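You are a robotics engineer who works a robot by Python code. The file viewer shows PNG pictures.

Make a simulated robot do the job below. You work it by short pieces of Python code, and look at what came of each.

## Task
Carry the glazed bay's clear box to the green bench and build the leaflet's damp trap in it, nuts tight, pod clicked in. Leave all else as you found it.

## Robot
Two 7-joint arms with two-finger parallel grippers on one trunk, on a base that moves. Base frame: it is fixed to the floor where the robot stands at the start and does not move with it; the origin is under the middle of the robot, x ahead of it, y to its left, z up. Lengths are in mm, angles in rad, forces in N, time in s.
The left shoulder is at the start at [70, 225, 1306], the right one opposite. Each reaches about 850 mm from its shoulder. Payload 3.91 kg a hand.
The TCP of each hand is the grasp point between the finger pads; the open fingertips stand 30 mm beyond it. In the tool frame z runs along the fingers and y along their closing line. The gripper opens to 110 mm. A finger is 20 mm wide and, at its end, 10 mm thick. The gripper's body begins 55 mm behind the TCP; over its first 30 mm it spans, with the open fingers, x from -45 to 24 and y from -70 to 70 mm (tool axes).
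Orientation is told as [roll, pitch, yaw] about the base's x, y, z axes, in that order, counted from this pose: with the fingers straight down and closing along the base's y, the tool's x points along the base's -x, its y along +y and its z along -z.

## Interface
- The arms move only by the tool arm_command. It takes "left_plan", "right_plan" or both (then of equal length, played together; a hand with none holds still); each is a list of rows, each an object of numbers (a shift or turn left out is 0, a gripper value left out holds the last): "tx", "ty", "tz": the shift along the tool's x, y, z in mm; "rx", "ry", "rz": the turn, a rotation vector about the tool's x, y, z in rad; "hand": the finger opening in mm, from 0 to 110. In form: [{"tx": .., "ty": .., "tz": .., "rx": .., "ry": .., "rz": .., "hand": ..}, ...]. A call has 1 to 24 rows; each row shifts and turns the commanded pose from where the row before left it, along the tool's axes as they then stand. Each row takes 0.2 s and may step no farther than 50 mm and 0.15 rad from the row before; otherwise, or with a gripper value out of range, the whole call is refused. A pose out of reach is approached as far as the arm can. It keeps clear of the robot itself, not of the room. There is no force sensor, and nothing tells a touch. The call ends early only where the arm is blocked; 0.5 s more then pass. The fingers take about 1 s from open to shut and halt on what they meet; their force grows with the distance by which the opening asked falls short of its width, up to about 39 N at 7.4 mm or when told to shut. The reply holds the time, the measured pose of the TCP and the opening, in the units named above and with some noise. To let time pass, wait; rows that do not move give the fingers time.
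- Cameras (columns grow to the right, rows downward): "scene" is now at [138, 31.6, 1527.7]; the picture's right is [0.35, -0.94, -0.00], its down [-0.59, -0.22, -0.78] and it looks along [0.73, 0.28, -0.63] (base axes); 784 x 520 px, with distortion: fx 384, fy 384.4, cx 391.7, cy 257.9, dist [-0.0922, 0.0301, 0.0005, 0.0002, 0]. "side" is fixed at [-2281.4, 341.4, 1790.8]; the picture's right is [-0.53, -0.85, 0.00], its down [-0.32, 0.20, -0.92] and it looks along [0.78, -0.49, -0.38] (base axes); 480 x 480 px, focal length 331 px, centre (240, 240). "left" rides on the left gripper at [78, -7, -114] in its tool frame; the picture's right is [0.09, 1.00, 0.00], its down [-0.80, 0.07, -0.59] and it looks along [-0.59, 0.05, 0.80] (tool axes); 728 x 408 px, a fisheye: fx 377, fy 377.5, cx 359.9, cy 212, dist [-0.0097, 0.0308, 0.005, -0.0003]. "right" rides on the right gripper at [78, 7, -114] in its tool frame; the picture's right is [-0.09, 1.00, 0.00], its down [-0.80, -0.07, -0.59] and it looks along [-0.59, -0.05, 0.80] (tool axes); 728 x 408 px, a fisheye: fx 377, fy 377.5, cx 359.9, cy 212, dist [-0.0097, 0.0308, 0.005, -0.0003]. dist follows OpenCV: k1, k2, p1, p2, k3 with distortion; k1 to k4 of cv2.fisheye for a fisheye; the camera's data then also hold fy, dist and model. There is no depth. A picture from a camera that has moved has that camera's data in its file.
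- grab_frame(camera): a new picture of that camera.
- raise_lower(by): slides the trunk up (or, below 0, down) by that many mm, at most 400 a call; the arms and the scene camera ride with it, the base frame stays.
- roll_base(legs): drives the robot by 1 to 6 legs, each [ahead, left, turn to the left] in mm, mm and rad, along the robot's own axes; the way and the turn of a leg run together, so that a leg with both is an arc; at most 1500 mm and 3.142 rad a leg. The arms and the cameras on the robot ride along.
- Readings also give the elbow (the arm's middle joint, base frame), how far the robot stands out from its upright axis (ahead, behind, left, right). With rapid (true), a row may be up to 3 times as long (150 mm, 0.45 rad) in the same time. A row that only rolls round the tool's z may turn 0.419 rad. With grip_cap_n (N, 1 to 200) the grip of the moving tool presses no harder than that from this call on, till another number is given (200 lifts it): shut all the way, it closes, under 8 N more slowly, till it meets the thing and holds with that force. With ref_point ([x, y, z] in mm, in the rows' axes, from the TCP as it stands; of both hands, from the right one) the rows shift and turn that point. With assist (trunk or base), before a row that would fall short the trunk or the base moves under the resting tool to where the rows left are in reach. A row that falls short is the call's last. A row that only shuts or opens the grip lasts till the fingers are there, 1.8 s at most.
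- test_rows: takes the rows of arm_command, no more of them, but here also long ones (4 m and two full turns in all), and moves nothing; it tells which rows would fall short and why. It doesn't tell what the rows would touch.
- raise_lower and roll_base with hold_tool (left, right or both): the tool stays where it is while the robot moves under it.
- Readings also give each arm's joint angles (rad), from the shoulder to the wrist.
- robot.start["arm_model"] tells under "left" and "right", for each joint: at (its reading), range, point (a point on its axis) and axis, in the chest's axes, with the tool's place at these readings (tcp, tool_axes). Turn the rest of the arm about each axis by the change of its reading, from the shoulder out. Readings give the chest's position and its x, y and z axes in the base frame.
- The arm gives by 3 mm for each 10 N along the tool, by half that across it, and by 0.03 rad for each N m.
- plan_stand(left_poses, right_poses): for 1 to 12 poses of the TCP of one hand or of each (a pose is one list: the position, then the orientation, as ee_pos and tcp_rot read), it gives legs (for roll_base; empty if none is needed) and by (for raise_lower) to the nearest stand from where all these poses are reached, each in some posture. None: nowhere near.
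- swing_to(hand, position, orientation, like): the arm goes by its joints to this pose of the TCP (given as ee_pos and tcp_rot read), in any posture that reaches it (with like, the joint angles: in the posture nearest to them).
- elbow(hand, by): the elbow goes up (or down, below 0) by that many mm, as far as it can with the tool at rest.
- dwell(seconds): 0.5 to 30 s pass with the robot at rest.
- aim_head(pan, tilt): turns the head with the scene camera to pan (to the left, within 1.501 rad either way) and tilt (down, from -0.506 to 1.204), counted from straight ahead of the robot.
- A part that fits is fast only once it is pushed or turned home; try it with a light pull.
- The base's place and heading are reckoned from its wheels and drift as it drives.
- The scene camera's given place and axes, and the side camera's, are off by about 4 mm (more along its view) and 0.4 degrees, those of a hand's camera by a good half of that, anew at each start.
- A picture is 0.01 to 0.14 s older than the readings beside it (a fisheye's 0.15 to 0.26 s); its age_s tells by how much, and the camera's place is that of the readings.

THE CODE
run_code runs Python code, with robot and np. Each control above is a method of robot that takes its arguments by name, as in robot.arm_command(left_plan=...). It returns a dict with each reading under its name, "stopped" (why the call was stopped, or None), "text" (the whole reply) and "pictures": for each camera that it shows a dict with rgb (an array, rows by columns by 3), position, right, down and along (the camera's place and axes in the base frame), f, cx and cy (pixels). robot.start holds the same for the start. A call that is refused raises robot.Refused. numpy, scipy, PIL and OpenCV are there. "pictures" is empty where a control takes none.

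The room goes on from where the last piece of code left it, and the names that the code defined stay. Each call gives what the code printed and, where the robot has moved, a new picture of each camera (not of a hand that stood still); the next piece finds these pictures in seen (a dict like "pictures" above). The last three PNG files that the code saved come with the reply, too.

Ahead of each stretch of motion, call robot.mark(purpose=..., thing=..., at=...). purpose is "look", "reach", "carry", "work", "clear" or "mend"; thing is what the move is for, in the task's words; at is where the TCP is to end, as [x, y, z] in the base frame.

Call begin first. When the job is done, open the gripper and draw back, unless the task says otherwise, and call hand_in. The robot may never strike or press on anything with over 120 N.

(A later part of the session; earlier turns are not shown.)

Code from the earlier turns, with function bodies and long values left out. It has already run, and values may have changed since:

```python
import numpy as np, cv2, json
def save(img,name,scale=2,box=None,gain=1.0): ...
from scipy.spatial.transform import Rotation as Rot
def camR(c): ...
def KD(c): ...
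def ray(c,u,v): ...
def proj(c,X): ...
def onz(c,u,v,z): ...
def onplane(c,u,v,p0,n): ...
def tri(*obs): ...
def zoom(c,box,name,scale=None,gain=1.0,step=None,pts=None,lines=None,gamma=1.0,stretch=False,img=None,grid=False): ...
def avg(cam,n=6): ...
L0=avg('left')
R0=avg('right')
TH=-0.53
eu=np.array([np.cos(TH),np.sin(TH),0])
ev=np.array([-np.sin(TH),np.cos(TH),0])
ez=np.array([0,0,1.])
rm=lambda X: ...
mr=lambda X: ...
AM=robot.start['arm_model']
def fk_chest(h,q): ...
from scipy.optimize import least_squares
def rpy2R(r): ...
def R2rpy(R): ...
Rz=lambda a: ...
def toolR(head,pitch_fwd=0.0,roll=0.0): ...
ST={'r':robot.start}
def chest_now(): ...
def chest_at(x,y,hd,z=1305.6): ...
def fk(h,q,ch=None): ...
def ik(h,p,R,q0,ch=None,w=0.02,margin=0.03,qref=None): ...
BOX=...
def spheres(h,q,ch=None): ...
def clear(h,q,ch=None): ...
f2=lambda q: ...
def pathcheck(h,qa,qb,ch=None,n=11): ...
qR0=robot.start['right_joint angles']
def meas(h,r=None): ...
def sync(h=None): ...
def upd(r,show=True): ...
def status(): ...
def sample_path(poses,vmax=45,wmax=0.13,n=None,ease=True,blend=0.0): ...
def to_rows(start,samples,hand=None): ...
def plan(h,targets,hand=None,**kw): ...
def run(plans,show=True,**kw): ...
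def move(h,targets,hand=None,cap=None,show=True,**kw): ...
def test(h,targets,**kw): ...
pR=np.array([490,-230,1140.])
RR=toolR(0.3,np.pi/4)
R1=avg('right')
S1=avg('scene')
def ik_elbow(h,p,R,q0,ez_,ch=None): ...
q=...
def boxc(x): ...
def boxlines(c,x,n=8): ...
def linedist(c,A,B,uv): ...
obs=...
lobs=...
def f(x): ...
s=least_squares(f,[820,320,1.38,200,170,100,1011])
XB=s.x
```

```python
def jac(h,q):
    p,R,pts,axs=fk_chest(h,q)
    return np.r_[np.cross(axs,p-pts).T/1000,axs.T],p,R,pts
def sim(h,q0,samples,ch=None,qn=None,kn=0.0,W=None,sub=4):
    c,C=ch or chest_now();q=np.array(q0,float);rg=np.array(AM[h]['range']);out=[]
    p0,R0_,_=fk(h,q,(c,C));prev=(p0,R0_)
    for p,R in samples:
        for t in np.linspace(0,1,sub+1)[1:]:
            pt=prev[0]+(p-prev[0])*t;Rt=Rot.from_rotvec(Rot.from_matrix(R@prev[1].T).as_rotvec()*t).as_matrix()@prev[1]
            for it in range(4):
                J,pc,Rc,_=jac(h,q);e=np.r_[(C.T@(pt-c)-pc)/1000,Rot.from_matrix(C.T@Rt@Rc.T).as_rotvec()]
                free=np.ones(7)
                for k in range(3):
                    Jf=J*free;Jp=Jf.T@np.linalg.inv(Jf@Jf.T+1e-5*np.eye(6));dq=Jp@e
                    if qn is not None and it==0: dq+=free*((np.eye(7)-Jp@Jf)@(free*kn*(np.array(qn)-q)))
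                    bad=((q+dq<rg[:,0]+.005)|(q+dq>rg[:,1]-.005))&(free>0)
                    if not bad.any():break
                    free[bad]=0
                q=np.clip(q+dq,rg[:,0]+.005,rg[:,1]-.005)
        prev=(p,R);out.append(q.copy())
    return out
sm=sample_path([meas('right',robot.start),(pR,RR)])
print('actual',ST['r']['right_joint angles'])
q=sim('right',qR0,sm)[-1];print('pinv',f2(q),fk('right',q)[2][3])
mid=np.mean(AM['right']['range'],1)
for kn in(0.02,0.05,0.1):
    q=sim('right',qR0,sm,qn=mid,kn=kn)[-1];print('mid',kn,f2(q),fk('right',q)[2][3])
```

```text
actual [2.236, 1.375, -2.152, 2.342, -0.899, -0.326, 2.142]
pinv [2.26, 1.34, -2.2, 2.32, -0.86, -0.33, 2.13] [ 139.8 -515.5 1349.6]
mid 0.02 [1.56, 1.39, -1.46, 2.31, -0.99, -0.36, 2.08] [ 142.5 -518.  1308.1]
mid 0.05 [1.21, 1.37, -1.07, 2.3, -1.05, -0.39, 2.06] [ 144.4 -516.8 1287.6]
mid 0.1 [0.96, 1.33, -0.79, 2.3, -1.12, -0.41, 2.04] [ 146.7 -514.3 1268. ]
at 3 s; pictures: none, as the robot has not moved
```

```python
BOX['counter']=([-1500,475,0],[723,900,1004]);BOX['bayR']=([680,518,1004],[723,900,2200]);BOX['door']=([672,110,990],[723,520,2200]);BOX['shelf']=([-1500,518,1298],[723,900,1327])
C=boxc(XB);ab=np.array([np.cos(XB[2]),np.sin(XB[2]),0])
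G=C['FLt']+ab*48-ez*14;print(G,rm(G))
RG=toolR(XB[2],np.radians(48))
qnow=np.array(ST['r']['right_joint angles']);qLnow=np.array(ST['r']['left_joint angles'])
def basepath_clear(h,q,b0,b1,z=1305.6):
    return min(clear(h,q,chest_at(*(np.array(b0)+(np.array(b1)-np.array(b0))*t),z)) for t in np.linspace(0,1,8))
res=[]
for ezz in(1343,1420,1480,1520):
    q1=qnow
    for z in np.linspace(1343,ezz,5): q1,e=ik_elbow('right',pR,RR,q1,z)
    print(ezz,f2(q1),round(e,2),fk('right',q1)[2][3])
    for (u,v,hd) in[(120,-40,50),(120,-80,60),(120,-80,75),(100,-60,85),(170,-80,60),(170,-80,75),(220,-90,60),(220,-90,75)]:
        b=mr([u,v,0]);B=(b[0],b[1],np.radians(hd)+TH);ch=chest_at(*B)
        p0,R0_,_=fk('right',q1,ch)
        sm=sample_path([(p0,R0_),(G-RG[:,2]*90,RG),(G,RG)])
        qs=sim('right',q1,sm,ch,sub=2)
        print('  ',(u,v,hd),'drive',basepath_clear('right',q1,(0,0,0),B),basepath_clear('left',qLnow,(0,0,0),B),'reach',min(clear('right',q,ch) for q in qs),f2(qs[-1]),round(np.linalg.norm(fk('right',qs[-1],ch)[0]-G)),rm(fk('right',qs[-1],ch)[2][3]))
```

```text
[ 742.5  279.7 1094.3] [ 499.3  616.7 1094.3]
1343 [2.17, 1.36, -2.11, 2.31, -0.88, -0.33, 2.12] 0.0 [ 140.1 -516.3 1343. ]
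   (120, -40, 50) drive (2, 'door', 23) (22, 'divider', 22) reach (4, 'door', 23) [1.55, -0.26, -2.16, 0.27, -0.33, 0.71, 1.74] 0 [ 448.6  150.  1289.3]
   (120, -80, 60) drive (16, 'wall', 20) (26, 'divider', 22) reach (10, 'wall', 20) [1.58, -0.07, -2.13, 0.35, -0.35, 0.65, 1.74] 0 [ 467.1  146.8 1296.8]
   (120, -80, 75) drive (-1, 'wall', 20) (13, 'divider', 22) reach (0, 'wall', 20) [1.73, 0.55, -2.08, 1.01, -0.38, 0.35, 1.72] 0 [ 559.8  148.7 1337.7]
   (100, -60, 85) drive (18, 'door', 20) (-11, 'shelf', 19) reach (-1, 'door', 20) [1.84, 0.96, -2.14, 1.29, -0.41, 0.26, 1.66] 0 [ 579.9  152.9 1344.5]
   (170, -80, 60) drive (-34, 'wall', 20) (24, 'divider', 22) reach (-40, 'wall', 20) [1.63, -0.03, -2.07, 0.58, -0.39, 0.48, 1.77] 0 [ 527.4  142.2 1313.9]
   (170, -80, 75) drive (-51, 'wall', 20) (8, 'divider', 22) reach (-50, 'wall', 20) [1.74, 0.52, -2.07, 1.11, -0.39, 0.24, 1.78] 0 [ 602.4  154.7 1342.9]
   (220, -90, 60) drive (-68, 'wall', 20) (43, 'divider', 22) reach (-68, 'wall', 20) [1.63, -0.11, -2.06, 0.58, -0.4, 0.42, 1.81] 0 [ 554.5  141.9 1313.9]
   (220, -90, 75) drive (-68, 'wall', 20) (6, 'divider', 22) reach (-68, 'wall', 20) [1.74, 0.43, -2.06, 1.11, -0.41, 0.18, 1.85] 0 [ 631.6  161.3 1343.9]
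1420 [2.56, 1.25, -2.56, 2.32, -0.75, -0.3, 2.18] 0.02 [ 139.2 -508.3 1384.4]
   (120, -40, 50) drive (2, 'door', 23) (22, 'divider', 22) reach (4, 'door', 23) [1.59, -0.23, -2.3, 0.35, -0.17, 0.7, 1.93] 0 [ 458.9  146.  1296.7]
   (120, -80, 60) drive (23, 'wall', 20) (26, 'divider', 22) reach (23, 'wall', 20) [1.61, -0.05, -2.3, 0.42, -0.17, 0.66, 1.95] 0 [ 473.7  144.  1304.2]
   (120, -80, 75) drive (7, 'wall', 20) (13, 'divider', 22) reach (10, 'wall', 20) [1.83, 0.49, -2.35, 1.03, -0.18, 0.39, 1.93] 0 [ 548.5  154.2 1361.6]
   (100, -60, 85) drive (23, 'door', 20) (-11, 'shelf', 19) reach (7, 'door', 20) [2.0, 0.88, -2.45, 1.31, -0.22, 0.3, 1.83] 0 [ 567.5  161.2 1375.3]
   (170, -80, 60) drive (-27, 'wall', 20) (24, 'divider', 22) reach (-27, 'wall', 20) [1.68, -0.04, -2.28, 0.63, -0.2, 0.51, 1.99] 0 [ 525.7  142.4 1325.5]
   (170, -80, 75) drive (-43, 'wall', 20) (8, 'divider', 22) reach (-40, 'wall', 20) [1.86, 0.45, -2.33, 1.13, -0.2, 0.29, 1.99] 0 [ 588.3  160.4 1370.3]
   (220, -90, 60) drive (-68, 'wall', 20) (43, 'divider', 22) reach (-68, 'wall', 20) [1.68, -0.12, -2.27, 0.62, -0.24, 0.46, 2.03] 0 [ 552.4  142.  1326. ]
   (220, -90, 75) drive (-68, 'wall', 20) (6, 'divider', 22) reach (-68, 'wall', 20) [1.85, 0.36, -2.31, 1.13, -0.23, 0.22, 2.05] 0 [ 616.3  166.  1371.9]
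1480 [2.56, 1.25, -2.56, 2.32, -0.75, -0.3, 2.18] 0.06 [ 139.8 -507.9 1385.4]
   (120, -40, 50) drive (2, 'door', 23) (22, 'divider', 22) reach (4, 'door', 23) [1.59, -0.23, -2.3, 0.35, -0.17, 0.7, 1.93] 0 [ 458.9  146.  1296.7]
   (120, -80, 60) drive (23, 'wall', 20) (26, 'divider', 22) reach (23, 'wall', 20) [1.61, -0.05, -2.3, 0.42, -0.17, 0.66, 1.95] 0 [ 473.7  144.  1304.2]
   (120, -80, 75) drive (7, 'wall', 20) (13, 'divider', 22) reach (10, 'wall', 20) [1.83, 0.49, -2.35, 1.03, -0.18, 0.39, 1.94] 0 [ 548.4  154.2 1361.7]
   (100, -60, 85) drive (23, 'door', 20) (-11, 'shelf', 19) reach (7, 'door', 20) [2.0, 0.88, -2.45, 1.31, -0.22, 0.3, 1.83] 0 [ 567.5  161.2 1375.3]
   (170, -80, 60) drive (-27, 'wall', 20) (24, 'divider', 22) reach (-27, 'wall', 20) [1.68, -0.04, -2.28, 0.63, -0.2, 0.51, 1.99] 0 [ 525.7  142.4 1325.5]
   (170, -80, 75) drive (-43, 'wall', 20) (8, 'divider', 22) reach (-39, 'wall', 20) [1.86, 0.45, -2.33, 1.13, -0.2, 0.29, 1.99] 0 [ 588.2  160.4 1370.3]
   (220, -90, 60) drive (-68, 'wall', 20) (43, 'divider', 22) reach (-68, 'wall', 20) [1.68, -0.12, -2.27, 0.62, -0.24, 0.46, 2.03] 0 [ 552.4  142.  1326. ]
   (220, -90, 75) drive (-68, 'wall', 20) (6, 'divider', 22) reach (-68, 'wall', 20) [1.85, 0.36, -2.31, 1.13, -0.23, 0.22, 2.05] 0 [ 616.3  166.  1371.9]
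1520 [2.56, 1.25, -2.56, 2.32, -0.75, -0.3, 2.18] 0.08 [ 140.1 -507.6 1386. ]
   (120, -40, 50) drive (2, 'door', 23) (22, 'divider', 22) reach (4, 'door', 23) [1.59, -0.23, -2.3, 0.35, -0.17, 0.7, 1.93] 0 [ 458.9  146.  1296.7]
   (120, -80, 60) drive (23, 'wall', 20) (26, 'divider', 22) reach (23, 'wall', 20) [1.61, -0.05, -2.31, 0.42, -0.17, 0.66, 1.95] 0 [ 473.7  144.  1304.2]
   (120, -80, 75) drive (8, 'wall', 20) (13, 'divider', 22) reach (10, 'wall', 20) [1.83, 0.49, -2.35, 1.03, -0.18, 0.39, 1.94] 0 [ 548.4  154.2 1361.7]
   (100, -60, 85) drive (23, 'door', 20) (-11, 'shelf', 19) reach (7, 'door', 20) [2.0, 0.88, -2.45, 1.31, -0.22, 0.3, 1.83] 0 [ 567.5  161.2 1375.3]
   (170, -80, 60) drive (-27, 'wall', 20) (24, 'divider', 22) reach (-27, 'wall', 20) [1.68, -0.04, -2.28, 0.63, -0.2, 0.51, 1.99] 0 [ 525.7  142.4 1325.5]
   (170, -80, 75) drive (-42, 'wall', 20) (8, 'divider', 22) reach (-39, 'wall', 20) [1.86, 0.45, -2.33, 1.13, -0.2, 0.29, 1.99] 0 [ 588.2  160.4 1370.4]
   (220, -90, 60) drive (-68, 'wall', 20) (43, 'divider', 22) reach (-68, 'wall', 20) [1.68, -0.12, -2.27, 0.62, -0.24, 0.46, 2.03] 0 [ 552.4  142.  1326. ]
   (220, -90, 75) drive (-68, 'wall', 20) (6, 'divider', 22) reach (-68, 'wall', 20) [1.85, 0.36, -2.31, 1.13, -0.23, 0.22, 2.05] 0 [ 616.3  166.  1371.9]
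at 3 s; pictures: none, as the robot has not moved
```

```python
def leg_to(x,y,hd,frm=None):
    "one leg, as an arc, ending at the pose"
    x0,y0,h0=frm or ST['r']['robot x, y, heading'];d=Rz(-h0)@np.array([x-x0,y-y0,0]);t=hd-h0
    if abs(t)<1e-6: return [float(d[0]),float(d[1]),0.0]
    V=np.array([[np.sin(t),-(1-np.cos(t))],[1-np.cos(t),np.sin(t)]])/t
    a=np.linalg.solve(V,d[:2]);return [float(a[0]),float(a[1]),float(t)]
def leg_poses(leg,frm=None,n=12):
    x0,y0,h0=frm or ST['r']['robot x, y, heading'];out=[]
    for s in np.linspace(1e-6,1,n):
        t=leg[2]*s+1e-9;V=np.array([[np.sin(t),-(1-np.cos(t))],[1-np.cos(t),np.sin(t)]])/t
        d=Rz(h0)[:2,:2]@V@(np.array(leg[:2])*s);out.append((x0+d[0],y0+d[1],h0+t))
    return out
b=mr([95,-100,0]);B=(b[0],b[1],np.radians(69)+TH);lg=leg_to(*B);print(B,lg)
for bp in leg_poses(lg,n=8): print(f2(bp),clear('right',qnow,chest_at(*bp)),clear('left',qLnow,chest_at(*bp)))
ch=chest_at(*B);p0,R0_,_=fk('right',qnow,ch)
qs=sim('right',qnow,sample_path([(p0,R0_),(G-RG[:,2]*90,RG),(G,RG)]),ch,sub=2)
for q in qs: print(f2(q),clear('right',q,ch))
p0,R0_,_=fk('left',qLnow,ch)
pl=np.array([B[0],B[1],0])+Rz(B[2])@np.array([400,270,1080.])
qs=sim('left',qLnow,sample_path([(p0,R0_),(pl,toolR(B[2],0.2))]),ch,sub=2)
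for q in qs: print(f2(q),clear('left',q,ch))
```

```text
(np.float64(31.413337578417607), np.float64(-134.30637446593656), np.float64(0.6742771838760873)) [-13.898040650444171, -139.00013639236937, 0.6732771838760873]
[-0.9, -1.1, 0.0] (121, 'door', 26) (71, 'shelf', 20)
[-1.91, -21.02, 0.1] (111, 'door', 26) (69, 'divider', 22)
[-1.0, -40.95, 0.19] (102, 'door', 23) (50, 'divider', 22)
[1.82, -60.7, 0.29] (89, 'door', 23) (40, 'divider', 22)
[6.52, -80.09, 0.39] (88, 'door', 23) (45, 'divider', 22)
[13.07, -98.93, 0.48] (82, 'wall', 20) (46, 'shelf', 22)
[21.39, -117.06, 0.58] (53, 'wall', 20) (46, 'shelf', 22)
[31.41, -134.31, 0.67] (27, 'wall', 20) (47, 'shelf', 19)
[2.21, 1.32, -2.15, 2.27, -0.84, -0.29, 2.1] (27, 'wall', 20)
[2.17, 1.22, -2.15, 2.14, -0.75, -0.22, 2.04] (28, 'wall', 20)
[2.12, 1.1, -2.15, 1.98, -0.66, -0.12, 1.97] (32, 'wall', 20)
[2.07, 0.98, -2.14, 1.8, -0.59, -0.01, 1.9] (40, 'wall', 20)
[2.01, 0.86, -2.12, 1.6, -0.53, 0.11, 1.84] (51, 'door', 6)
[1.94, 0.72, -2.11, 1.37, -0.48, 0.26, 1.79] (49, 'door', 6)
[1.87, 0.57, -2.11, 1.1, -0.43, 0.42, 1.73] (41, 'shelf', 19)
[1.78, 0.43, -2.11, 0.89, -0.39, 0.49, 1.72] (33, 'shelf', 17)
[1.68, 0.3, -2.12, 0.68, -0.35, 0.54, 1.73] (30, 'shelf', 14)
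[1.62, 0.22, -2.13, 0.53, -0.33, 0.59, 1.74] (35, 'shelf', 13)
[2.09, 0.46, -1.93, 1.59, -1.45, 0.45, 2.65] (53, 'shelf', 19)
[2.1, 0.58, -1.93, 1.74, -1.42, 0.38, 2.69] (66, 'shelf', 14)
[2.1, 0.72, -1.94, 1.9, -1.4, 0.29, 2.72] (81, 'shelf', 14)
[2.11, 0.85, -1.97, 2.04, -1.38, 0.21, 2.72] (98, 'shelf', 14)
[2.12, 1.0, -2.01, 2.15, -1.37, 0.12, 2.69] (101, 'counter', 26)
[2.13, 1.13, -2.04, 2.24, -1.37, 0.04, 2.64] (99, 'counter', 26)
[2.13, 1.21, -2.06, 2.28, -1.37, -0.0, 2.61] (99, 'counter', 26)
at 3 s; pictures: none, as the robot has not moved
```

```python
def base(legs,**kw):
    r=robot.roll_base(legs=legs,**kw);upd(r,False);sync();print([l for l in r['text'].split('\n')][-3:]);status();return r
def rel(p,hd=None):
    x,y,h=ST['r']['robot x, y, heading'];return np.array([x,y,0])+Rz(h)@np.array(p,float)
def heading(): return ST['r']['robot x, y, heading'][2]
def simcheck(h,sm,verbose=False):
    q0=ST['r'][h+'_joint angles'];qs=sim(h,q0,sm,sub=2)
    if verbose:
        for q in qs: print(f2(q),clear(h,q))
    print(h,'sim end',f2(qs[-1]),'miss',round(np.linalg.norm(fk(h,qs[-1])[0]-sm[-1][0]),1),'clear',min(clear(h,q) for q in qs),'elbow',fk(h,qs[-1])[2][3]);return qs
robot.mark(purpose='reach',thing='clear box',at=G.tolist())
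r=base([lg])
```

```text
['chest position: [33.4, -127.6, 1305.4]', 'chest axes: [[0.7932, 0.6089, -0.0037], [-0.6089, 0.7932, 0.0006], [0.0033, 0.0018, 1.0]]', 'head pan, tilt: [0.361, 0.675]']
t 5.1 stopped None base [29.2, -131.0, 0.656] chest [33.4, -127.6, 1305.4] head [0.361, 0.675]
  left [379.4, 275.0, 1165.7] [0.001, 0.001, 0.655] w 110.2 q [2.09, 0.39, -1.93, 1.5, -1.46, 0.49, 2.62] elbow [87.7, 320.4, 1440.8]
  right [558.1, -15.8, 1141.6] [-0.003, -0.781, 0.954] w 49.7 q [2.24, 1.38, -2.15, 2.34, -0.9, -0.33, 2.14] elbow [453.5, -456.0, 1343.7]
at 5 s; pictures: scene, right, left, side
```

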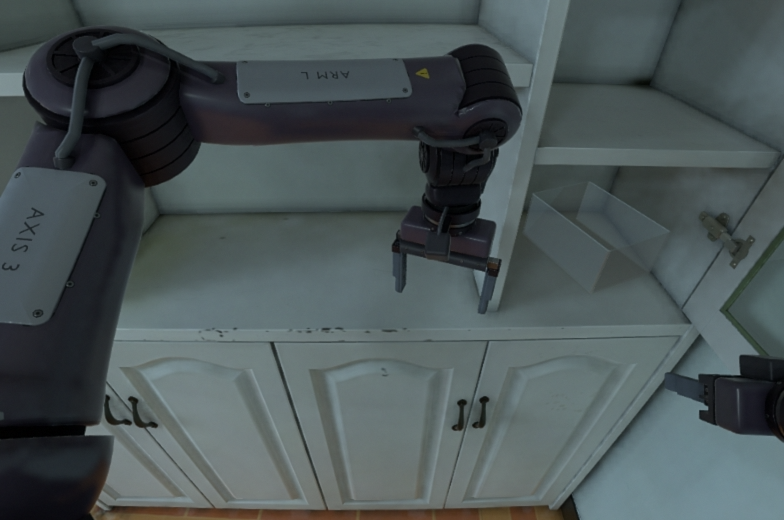

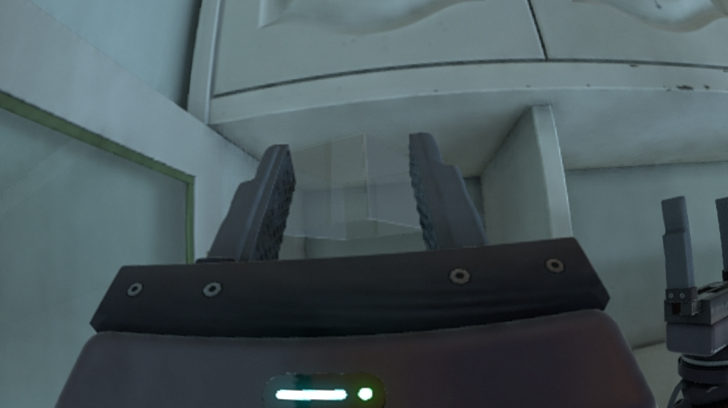

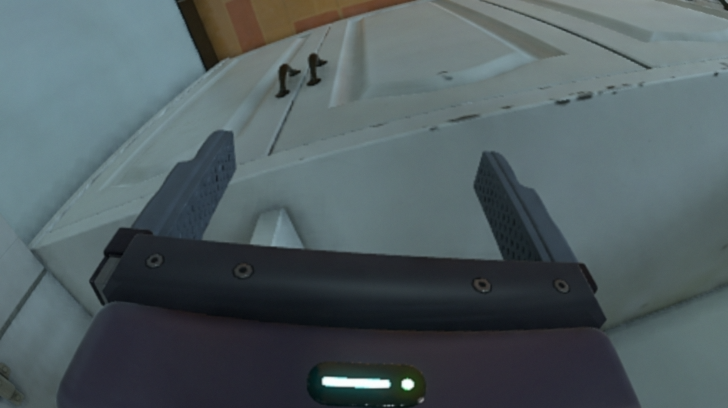

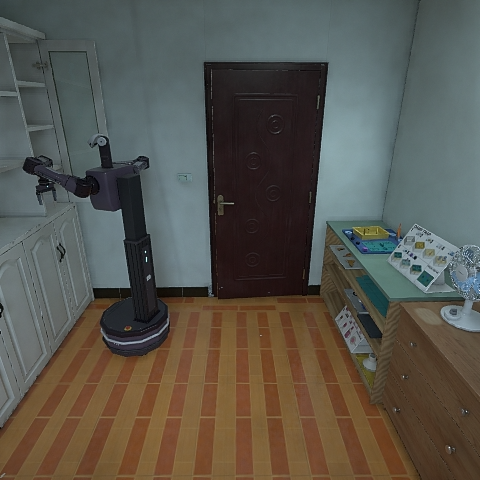

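```python
R2=avg('right');S2=avg('scene')
zoom(S2,(500,140,760,340),'a.png',stretch=True,grid=True,pts=proj(S2,list(boxc(XB).values())))
zoom(R2,(260,100,500,270),'b.png',stretch=True,grid=True,pts=proj(R2,list(boxc(XB).values())))
```

```text
a.png box (500, 140, 760, 340) scale 5
b.png box (260, 100, 500, 270) scale 5
at 5 s; pictures: a.png, b.png
```

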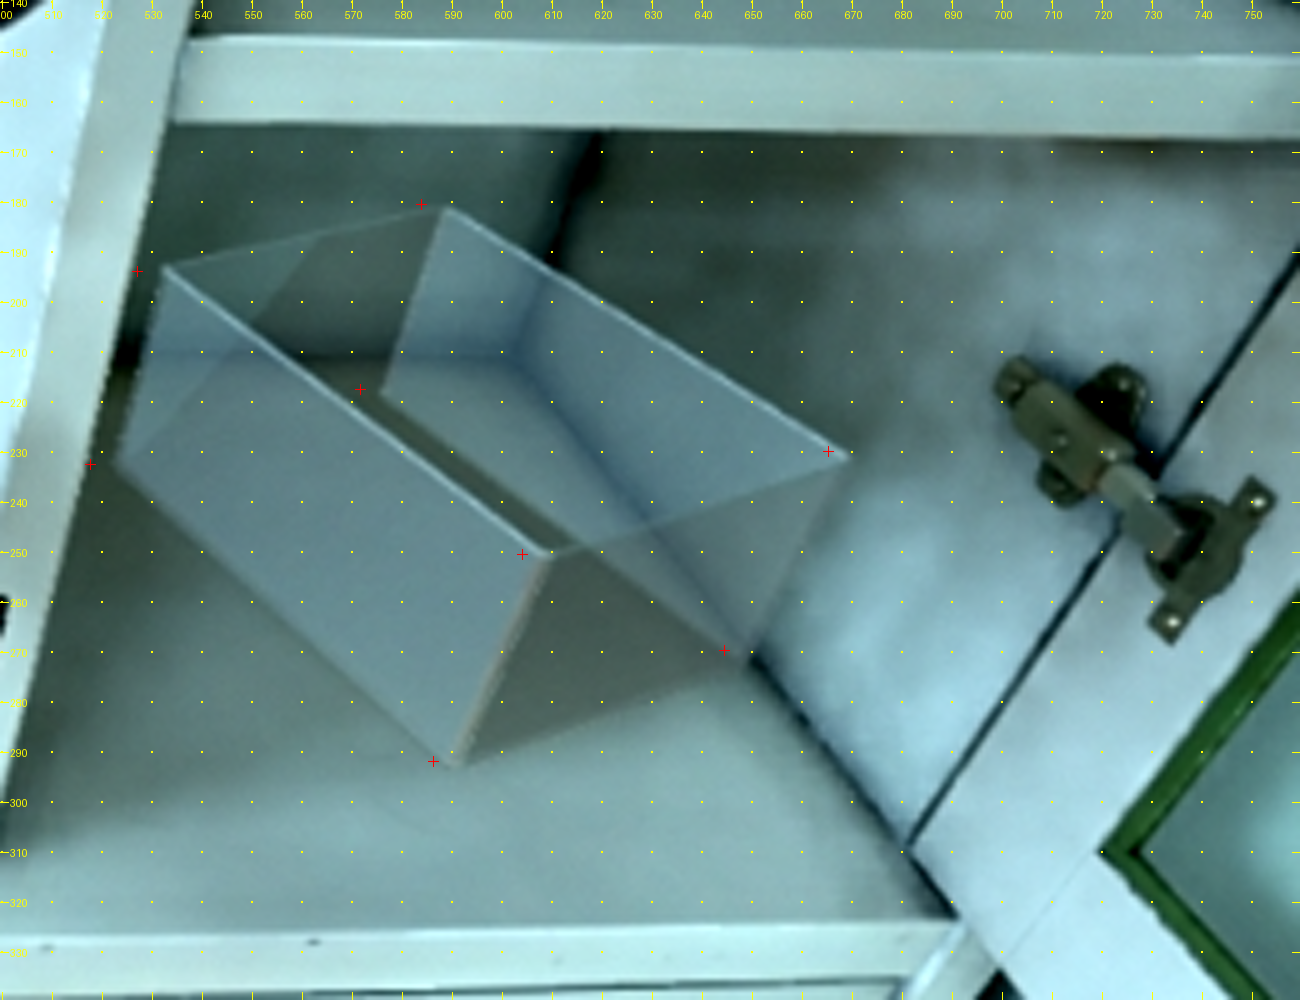

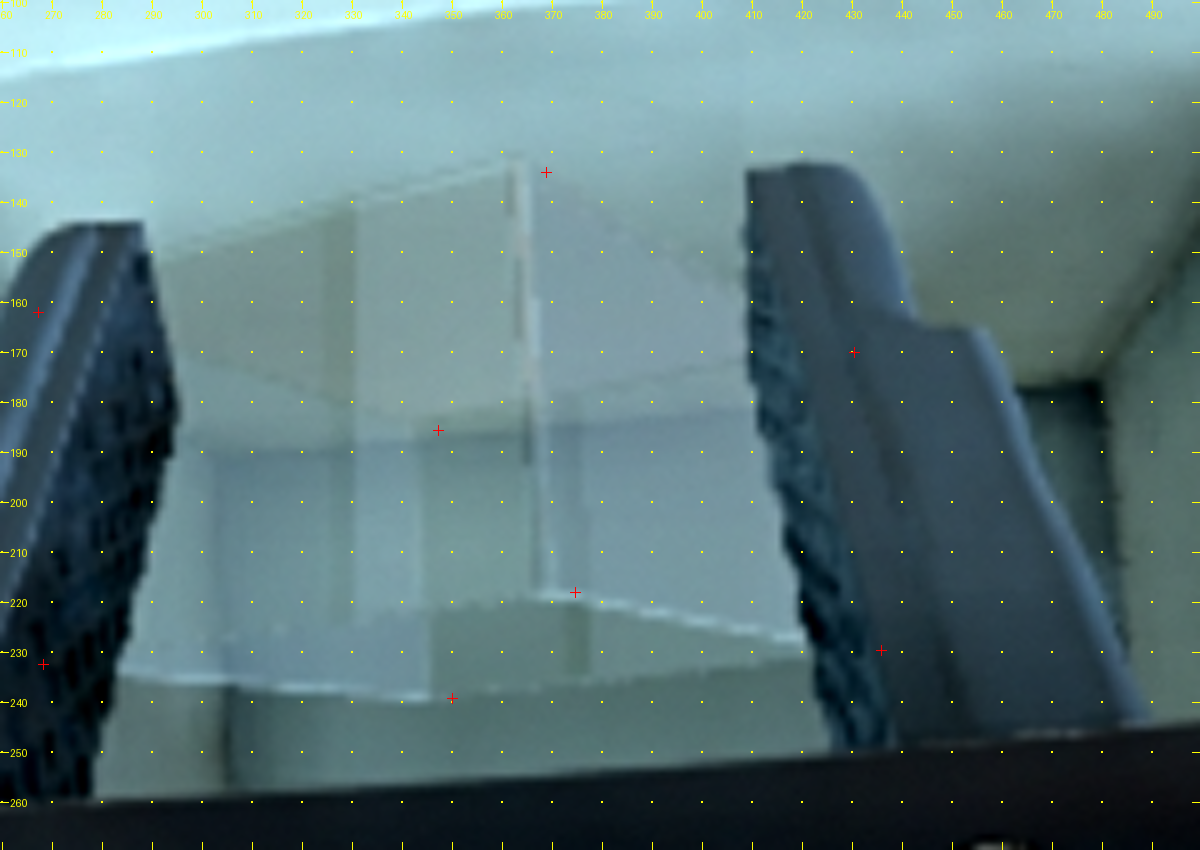

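```python
obs=[(S2,'BLt',532.3,192.7),(S2,'BRt',588.7,181),(S2,'FRt',669.3,231),(S2,'FLt',608.5,251.2),(S2,'FLb',590.5,293.5),(S2,'FRb',648.5,271),(S2,'BLb',522,232),(S2,'BRb',575.5,218.5),
 (R2,'FLb',365,131.5),(R2,'FLt',369.5,218.5),(R2,'BRt',346,239.5),(R2,'BRb',342.5,183.5)]
def f(x):
    C=boxc(x);return np.concatenate([proj(c,C[k])[0]-(u,v) for c,k,u,v in obs])
s=least_squares(f,XB);XB=s.x;print(f2(XB),s.fun.round(1))
for k,v in boxc(XB).items():print(k,v,rm(v))
z0=XB[6]
print('wall',[rm(onz(S2,*p,z0)) for p in[(603,211),(650,270),(681,309),(691,323)]],'edge',rm(onz(S2,510,326.3,z0)),'div',rm(onz(S2,499,311,z0)))
wu=rm(onz(S2,681,309,z0))[0]
print('hinge',[rm(onplane(S2,*p,mr([wu-10,0,0]),eu)) for p in[(702,215),(712,239),(726,215),(735,252)]])
print('shelf',[rm(onplane(S2,*p,mr([0,522,0]),ev)) for p in[(535,164),(760,167)]])
```

```text
[841.79, 322.48, 1.4, 224.54, 169.92, 107.61, 1001.67] [-1.   0.7 -0.5  0.   0.4  0.5 -0.5 -0.3 -1.2 -0.  -0.7  1.4 -0.4  0.9 -0.1  0.4 -1.3  0.9 -0.1  0.4 -0.7  0.4 -0.2  1.3]
FLt [ 738.7  226.6 1109.3] [ 522.8  569.  1109.3]
FLb [ 738.7  226.6 1001.7] [ 522.8  569.  1001.7]
FRt [ 906.   197.2 1109.3] [ 682.   628.2 1109.3]
FRb [ 906.   197.2 1001.7] [ 682.   628.2 1001.7]
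BLt [ 777.6  447.8 1109.3] [ 444.5  779.4 1109.3]
BLb [ 777.6  447.8 1001.7] [ 444.5  779.4 1001.7]
BRt [ 944.9  418.3 1109.3] [ 603.8  838.6 1109.3]
BRb [ 944.9  418.3 1001.7] [ 603.8  838.6 1001.7]
wall [array([ 695.9,  875.6, 1001.7]), array([ 691.5,  635.8, 1001.7]), array([ 690.3,  519.3, 1001.7]), array([ 687.8,  483.3, 1001.7])] edge [ 339.2  490.5 1001.7] div [ 328.1  528.5 1001.7]
hinge [array([ 680.3,  578.8, 1179.7]), array([ 680.3,  535.7, 1158.4]), array([ 680.3,  537.3, 1206.3]), array([ 680.3,  487. , 1168. ])]
shelf [array([ 325.1,  522. , 1301.4]), array([ 669.2,  522. , 1299.6])]
at 5 s; pictures: none, as the robot has not moved
```

```python
BOX['bayR']=([688,518,1004],[730,900,2200]);BOX['door']=([680,110,990],[730,520,2200]);BOX['hinge']=([660,470,1150],[700,590,1215]);BOX['divider']=([298,522,1004],[327,900,2200]);BOX['shelf']=([-1500,522,1299],[723,900,1327]);BOX['counter']=([-1500,482,0],[723,900,1002])
C=boxc(XB);ab=np.array([np.cos(XB[2]),np.sin(XB[2]),0]);lb=np.cross(ez,ab)
G=C['FLt']+ab*58-ez*12-lb*1.5;RG=toolR(XB[2],np.radians(47))
pre=G-RG[:,2]*75
pr=plan('right',[(pre,RG)],hand=40)
simcheck('right',pr[1]+sample_path([(pre,RG),(G,RG)]))
pl=plan('left',[(rel([400,270,1080]),toolR(heading(),0.2))],n=len(pr[0]))
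simcheck('left',pl[1])
print(robot.test_rows(right_plan=pr[0]+to_rows((pre,RG),sample_path([(pre,RG),(G,RG)])))['text'])
```

```text
right sim end [1.55, 0.04, -2.22, 0.22, -0.31, 0.75, 1.8] miss 0.1 clear (23, 'shelf', 14) elbow [ 458.1  -82.7 1287.7]
left sim end [2.13, 1.21, -2.07, 2.27, -1.37, -0.0, 2.6] miss 0.0 clear (53, 'shelf', 19) elbow [-134.1  372.9 1363.2]
every row is in reach
at 5 s; pictures: scene, side
```

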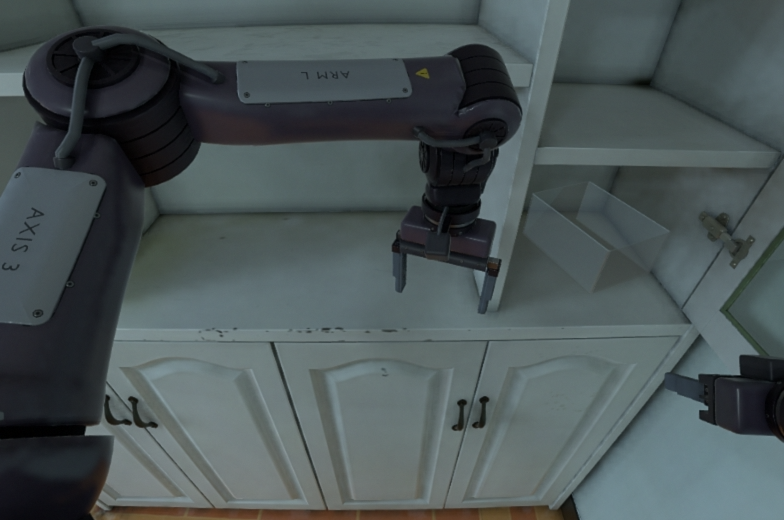

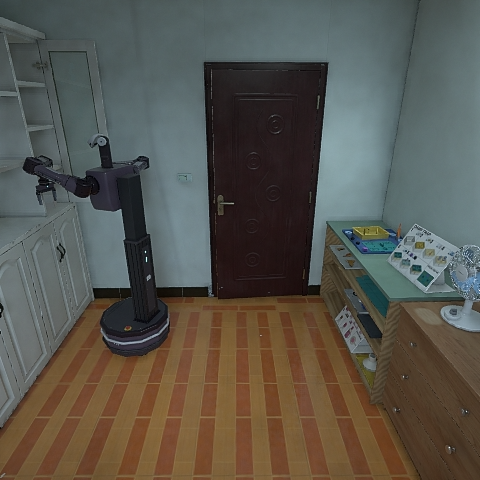

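```python
G=C['FLt']+ab*50-ez*12-lb*1.5
pre=G-ab*62+ez*48
pr=plan('right',[(pre,RG)],hand=40)
simcheck('right',pr[1]+sample_path([(pre,RG),(G,RG)]))
pl=plan('left',[(rel([400,270,1080]),toolR(heading(),0.2))],n=len(pr[0]))
robot.mark(purpose='reach',thing='clear box',at=pre.tolist())
r=run({'right':pr,'left':pl})
```

```text
right sim end [1.6, 0.13, -2.17, 0.4, -0.34, 0.66, 1.76] miss 0.1 clear (30, 'wall', 20) elbow [ 473.6 -103.4 1303.5]
right err [-1.2 -3.1 -0.3] [-0.004, -0.001, -0.001]
left err [-1.5 -0.9  4.6] [-0.005, 0.001, -0.006]
["left joints allow a turn about the tool's z of: [5.585, -0.349]", "right joints allow a turn about the tool's z of: [6.109, -5.061]"]
t 7.7 stopped None base [29.2, -131.1, 0.656] chest [34.0, -126.9, 1307.0] head [0.361, 0.675]
  left [180.0, 326.0, 1084.6] [-0.003, -0.196, 0.651] w 110.2 q [2.32, 1.19, -2.25, 2.31, -1.32, 0.03, 2.62] elbow [-138.8, 367.0, 1382.3]
  right [736.9, 211.4, 1145.0] [-0.003, -0.817, 1.398] w 39.8 q [1.83, 0.51, -2.09, 1.01, -0.46, 0.45, 1.7] elbow [512.8, -208.3, 1365.6]
at 8 s; pictures: scene, right, left, side
```

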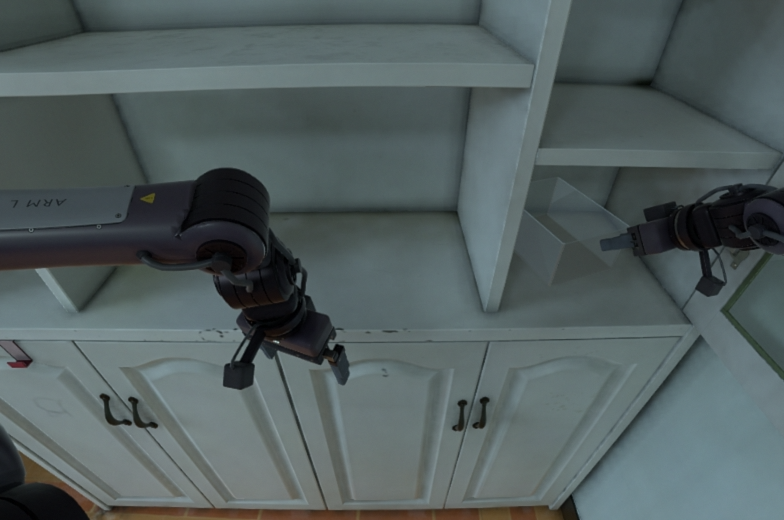

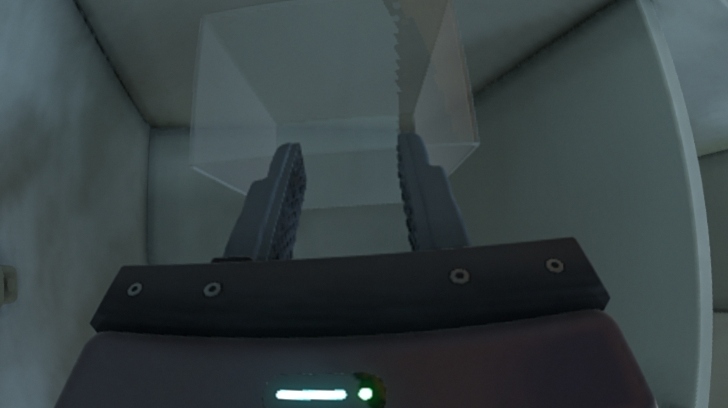

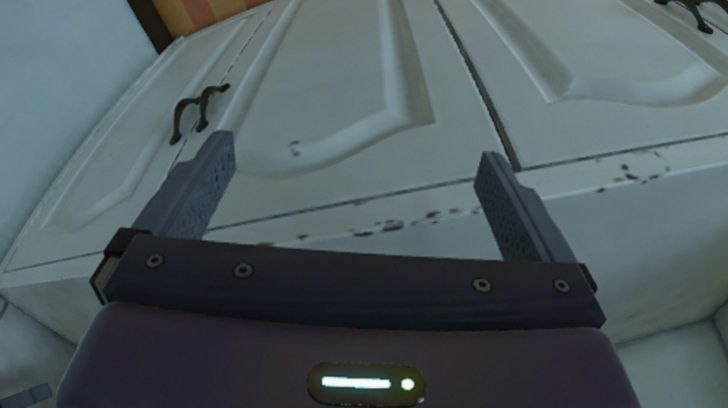

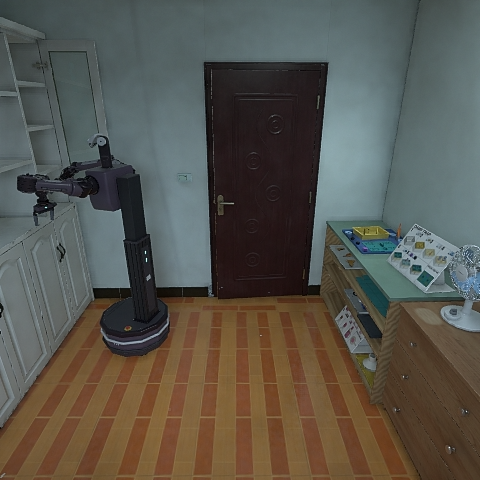

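```python
R3=avg('right');S3=avg('scene')
zoom(S3,(490,140,760,340),'a.png',stretch=True,grid=True,pts=proj(S3,list(boxc(XB).values())))
zoom(R3,(170,0,510,230),'b.png',stretch=True,grid=True,pts=proj(R3,list(boxc(XB).values())))
```

```text
a.png box (490, 140, 760, 340) scale 5
b.png box (170, 0, 510, 230) scale 4
at 8 s; pictures: a.png, b.png
```

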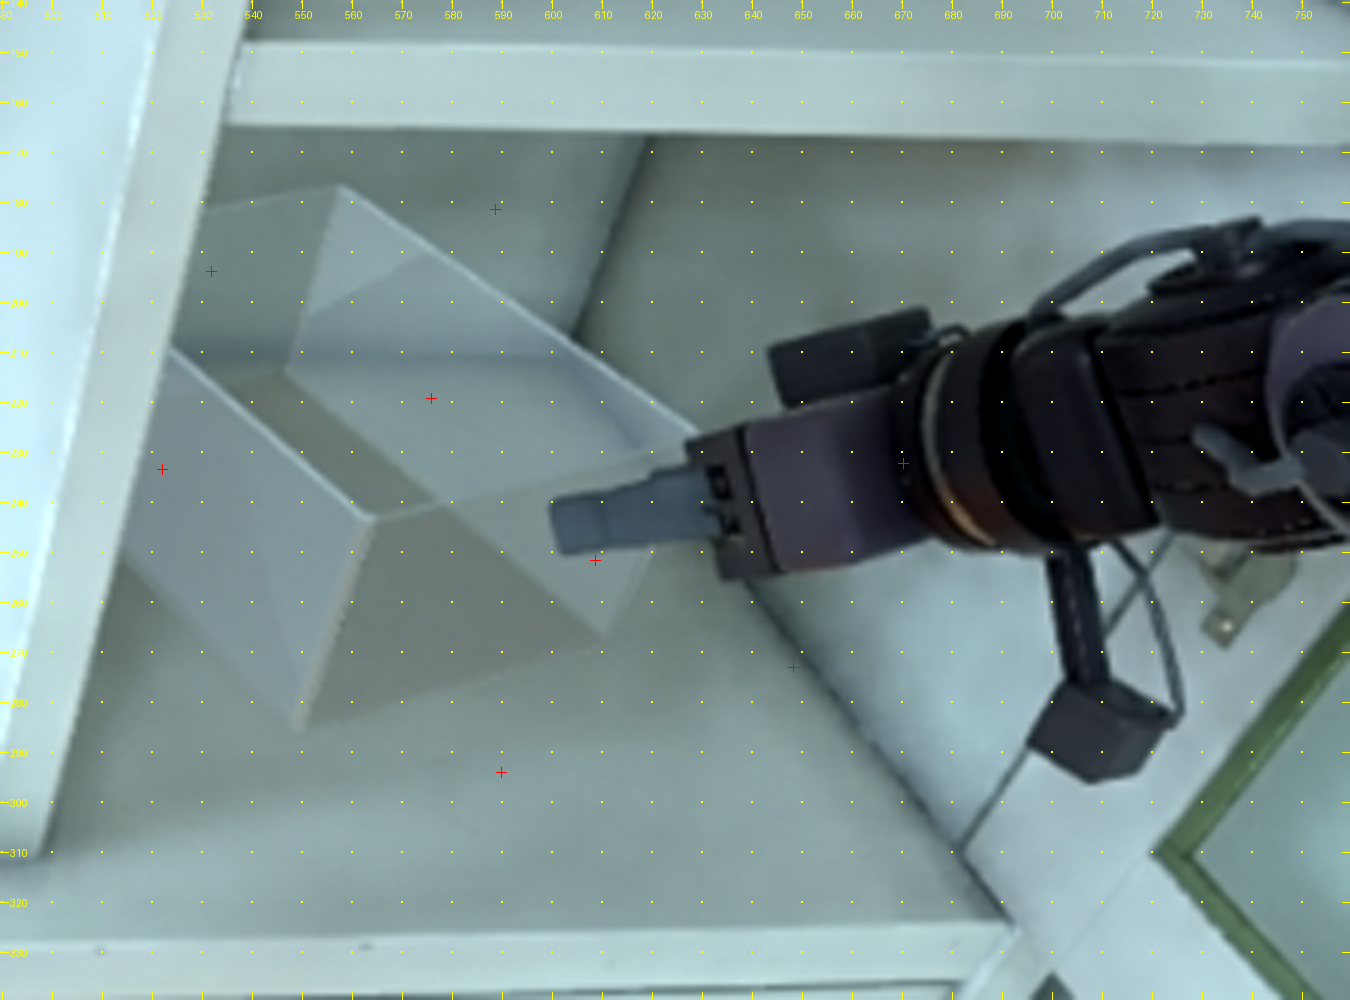

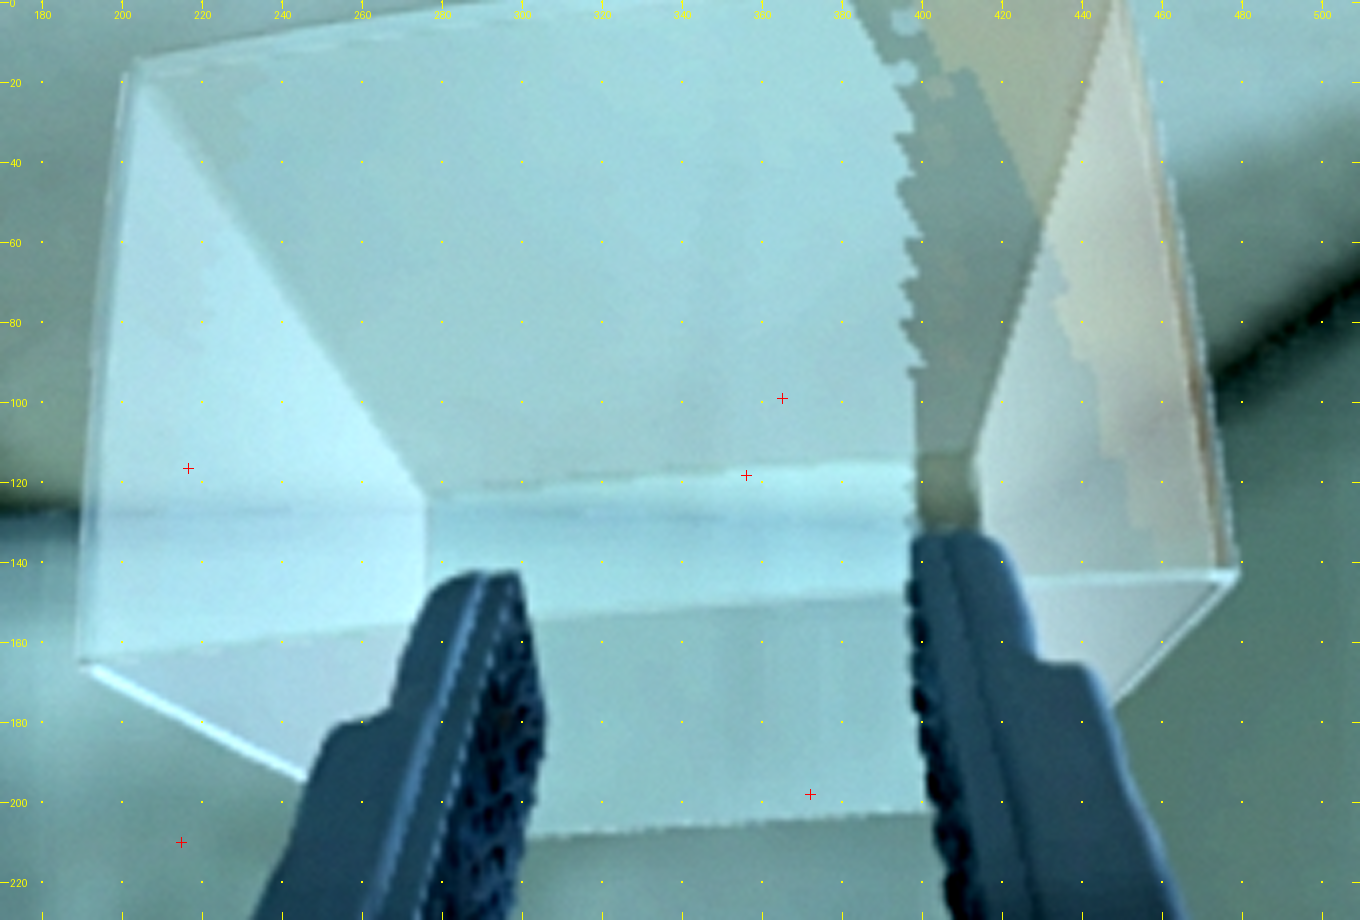

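```python
obs=[(S3,'BRt',557.7,176.7),(S3,'FLt',564,243.3),(S3,'FLb',548.7,286),(S3,'FRb',610.5,268.5),(S3,'BRb',546.5,214),
 (R3,'FRt',188.5,164.5),(R3,'FLt',479,141.5),(R3,'FRb',200.5,15),(R3,'BRb',275,122),(R3,'BLb',414,112)]
lobs=[(R3,'BLt','BRt',305,208.7),(R3,'BLt','BRt',398,202.5),(R3,'FLt','BLt',450,175),(R3,'FLt','FLb',453,5),(R3,'FRt','BRt',244,196),(S3,'FLt','BLt',525,210)]
def f(x):
    C=boxc(x);return np.r_[np.concatenate([proj(c,C[k])[0]-(u,v) for c,k,u,v in obs]),[linedist(c,C[a],C[b],(u,v)) for c,a,b,u,v in lobs]]
s=least_squares(f,XB);XB2=s.x;print(f2(XB2),s.fun.round(1))
for k,v in boxc(XB2).items():print(k,v,rm(v))
zoom(R3,(170,0,510,230),'b.png',stretch=True,lines=boxlines(R3,XB2))
```

```text
[788.54, 378.28, 1.36, 223.81, 167.53, 107.09, 1002.18] [-0.1  0.9 -1.   1.  -0.3  0.7  0.3 -0.1  0.4  1.2 -1.1  0.5 -0.7  1.8  0.4 -0.4  0.3  0.8  0.4  0.6 -0.2 -0.3  1.3  0.7 -1.6 -1. ]
FLt [ 683.2  286.4 1109.3] [ 444.7  592.5 1109.3]
FLb [ 683.2  286.4 1002.2] [ 444.7  592.5 1002.2]
FRt [ 847.   251.3 1109.3] [ 603.8  645.  1109.3]
FRb [ 847.   251.3 1002.2] [ 603.8  645.  1002.2]
BLt [ 730.   505.2 1109.3] [ 374.5  805.  1109.3]
BLb [ 730.   505.2 1002.2] [ 374.5  805.  1002.2]
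BRt [ 893.9  470.2 1109.3] [ 533.5  857.6 1109.3]
BRb [ 893.9  470.2 1002.2] [ 533.5  857.6 1002.2]
b.png box (170, 0, 510, 230) scale 4
at 8 s; pictures: b.png
```

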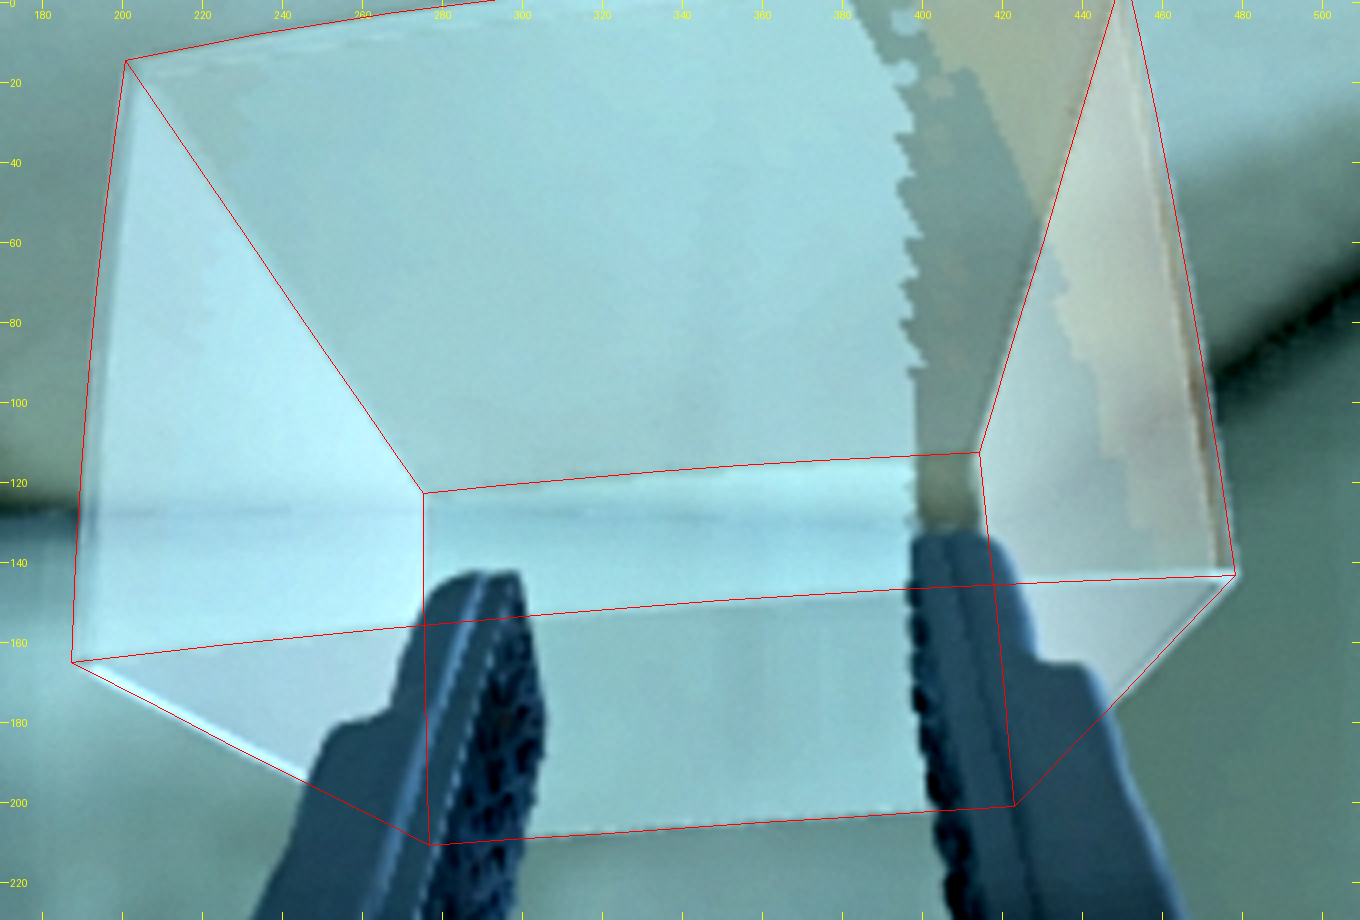

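```python
C=boxc(XB2);ab=np.array([np.cos(XB2[2]),np.sin(XB2[2]),0]);lb=np.cross(ez,ab)
G=C['FLt']+ab*48-ez*12-lb*1.5;RG=toolR(XB2[2],np.radians(49))
pre=G-ab*48+ez*44
pr=plan('right',[(pre,RG)],vmax=35)
qs=simcheck('right',pr[1]+sample_path([(pre,RG),(G,RG),(G+ez*16-ev*5,RG)],vmax=15),True)
print(G,rm(G),rm(fk('right',qs[-1])[2]))
print(robot.test_rows(right_plan=pr[0]+to_rows((pre,RG),sample_path([(pre,RG),(G,RG)])))['text'])
```

```text
[1.81, 0.46, -2.08, 0.95, -0.45, 0.46, 1.72] (37, 'shelf', 19)
[1.8, 0.43, -2.07, 0.96, -0.45, 0.41, 1.74] (33, 'shelf', 18)
[1.79, 0.4, -2.05, 0.96, -0.45, 0.37, 1.77] (29, 'shelf', 18)
[1.78, 0.36, -2.04, 0.96, -0.45, 0.33, 1.8] (25, 'shelf', 17)
[1.78, 0.34, -2.03, 0.96, -0.45, 0.31, 1.81] (23, 'shelf', 17)
[1.76, 0.32, -2.04, 0.93, -0.44, 0.32, 1.81] (23, 'shelf', 14)
[1.73, 0.28, -2.04, 0.86, -0.43, 0.34, 1.81] (21, 'shelf', 14)
[1.7, 0.22, -2.05, 0.77, -0.41, 0.36, 1.8] (22, 'shelf', 14)
[1.66, 0.16, -2.06, 0.67, -0.4, 0.4, 1.8] (25, 'shelf', 14)
[1.62, 0.09, -2.07, 0.54, -0.39, 0.44, 1.8] (27, 'shelf', 13)
[1.64, 0.1, -2.07, 0.58, -0.4, 0.43, 1.8] (21, 'shelf', 13)
[1.66, 0.12, -2.06, 0.61, -0.41, 0.42, 1.8] (17, 'shelf', 13)
right sim end [1.66, 0.12, -2.06, 0.61, -0.41, 0.42, 1.8] miss 0.1 clear (17, 'shelf', 13) elbow [ 471.4  -99.2 1323.8]
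[ 694.7  333.  1097.3] [ 431.1  638.5 1097.3] [[ 262.   -91.5 1307.2]
 [ 326.9 -117.8 1307.2]
 [ 370.3  -39.5 1315. ]
 [ 456.9  152.7 1323.8]
 [ 465.2  434.5 1277.4]
 [ 476.1  497.4 1237.9]
 [ 463.   536.8 1201.9]]
every row is in reach
at 8 s; pictures: scene, side
```

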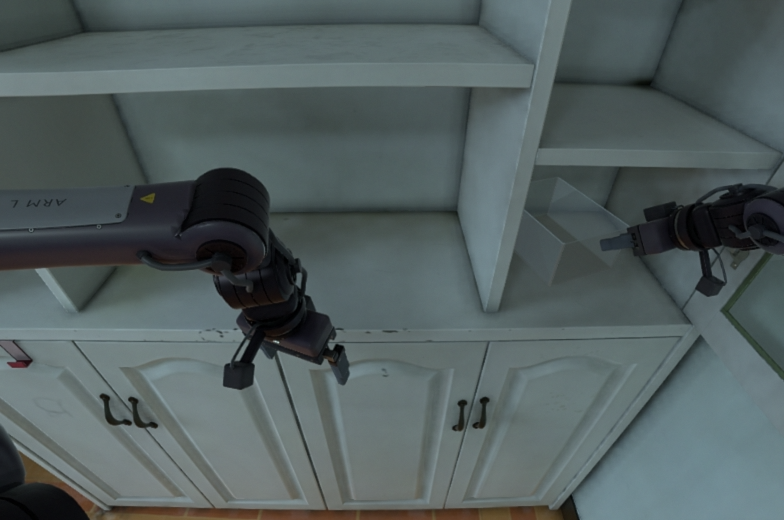

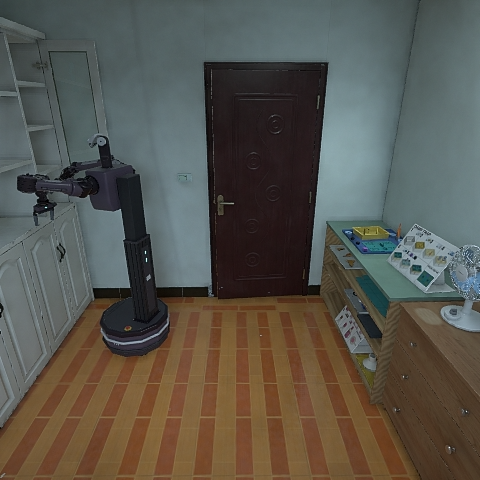

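```python
robot.mark(purpose='reach',thing='clear box',at=G.tolist())
r=run({'right':pr})
R4=avg('right',4)
zoom(R4,(60,0,500,270),'b.png',stretch=True,lines=boxlines(R4,XB2),pts=proj(R4,[G]))
```

```text
right err [ 0.7 -2.9 -0.7] [0.0, 0.001, -0.001]
["right joints allow a turn about the tool's z of: [3.491, -5.236]"]
t 9.8 stopped None base [29.2, -131.1, 0.656] chest [33.7, -126.5, 1305.6] head [0.361, 0.675]
  left [179.9, 326.1, 1084.4] [-0.003, -0.196, 0.651] w 110.2 q [2.35, 1.18, -2.28, 2.31, -1.31, 0.04, 2.62] elbow [-138.9, 368.3, 1383.8]
  right [685.4, 283.2, 1140.6] [0.002, -0.855, 1.358] w 39.8 q [1.8, 0.37, -2.05, 1.02, -0.44, 0.3, 1.83] elbow [502.2, -170.5, 1361.2]
b.png box (60, 0, 500, 270) scale 3
at 10 s; pictures: scene, right, side, b.png
```

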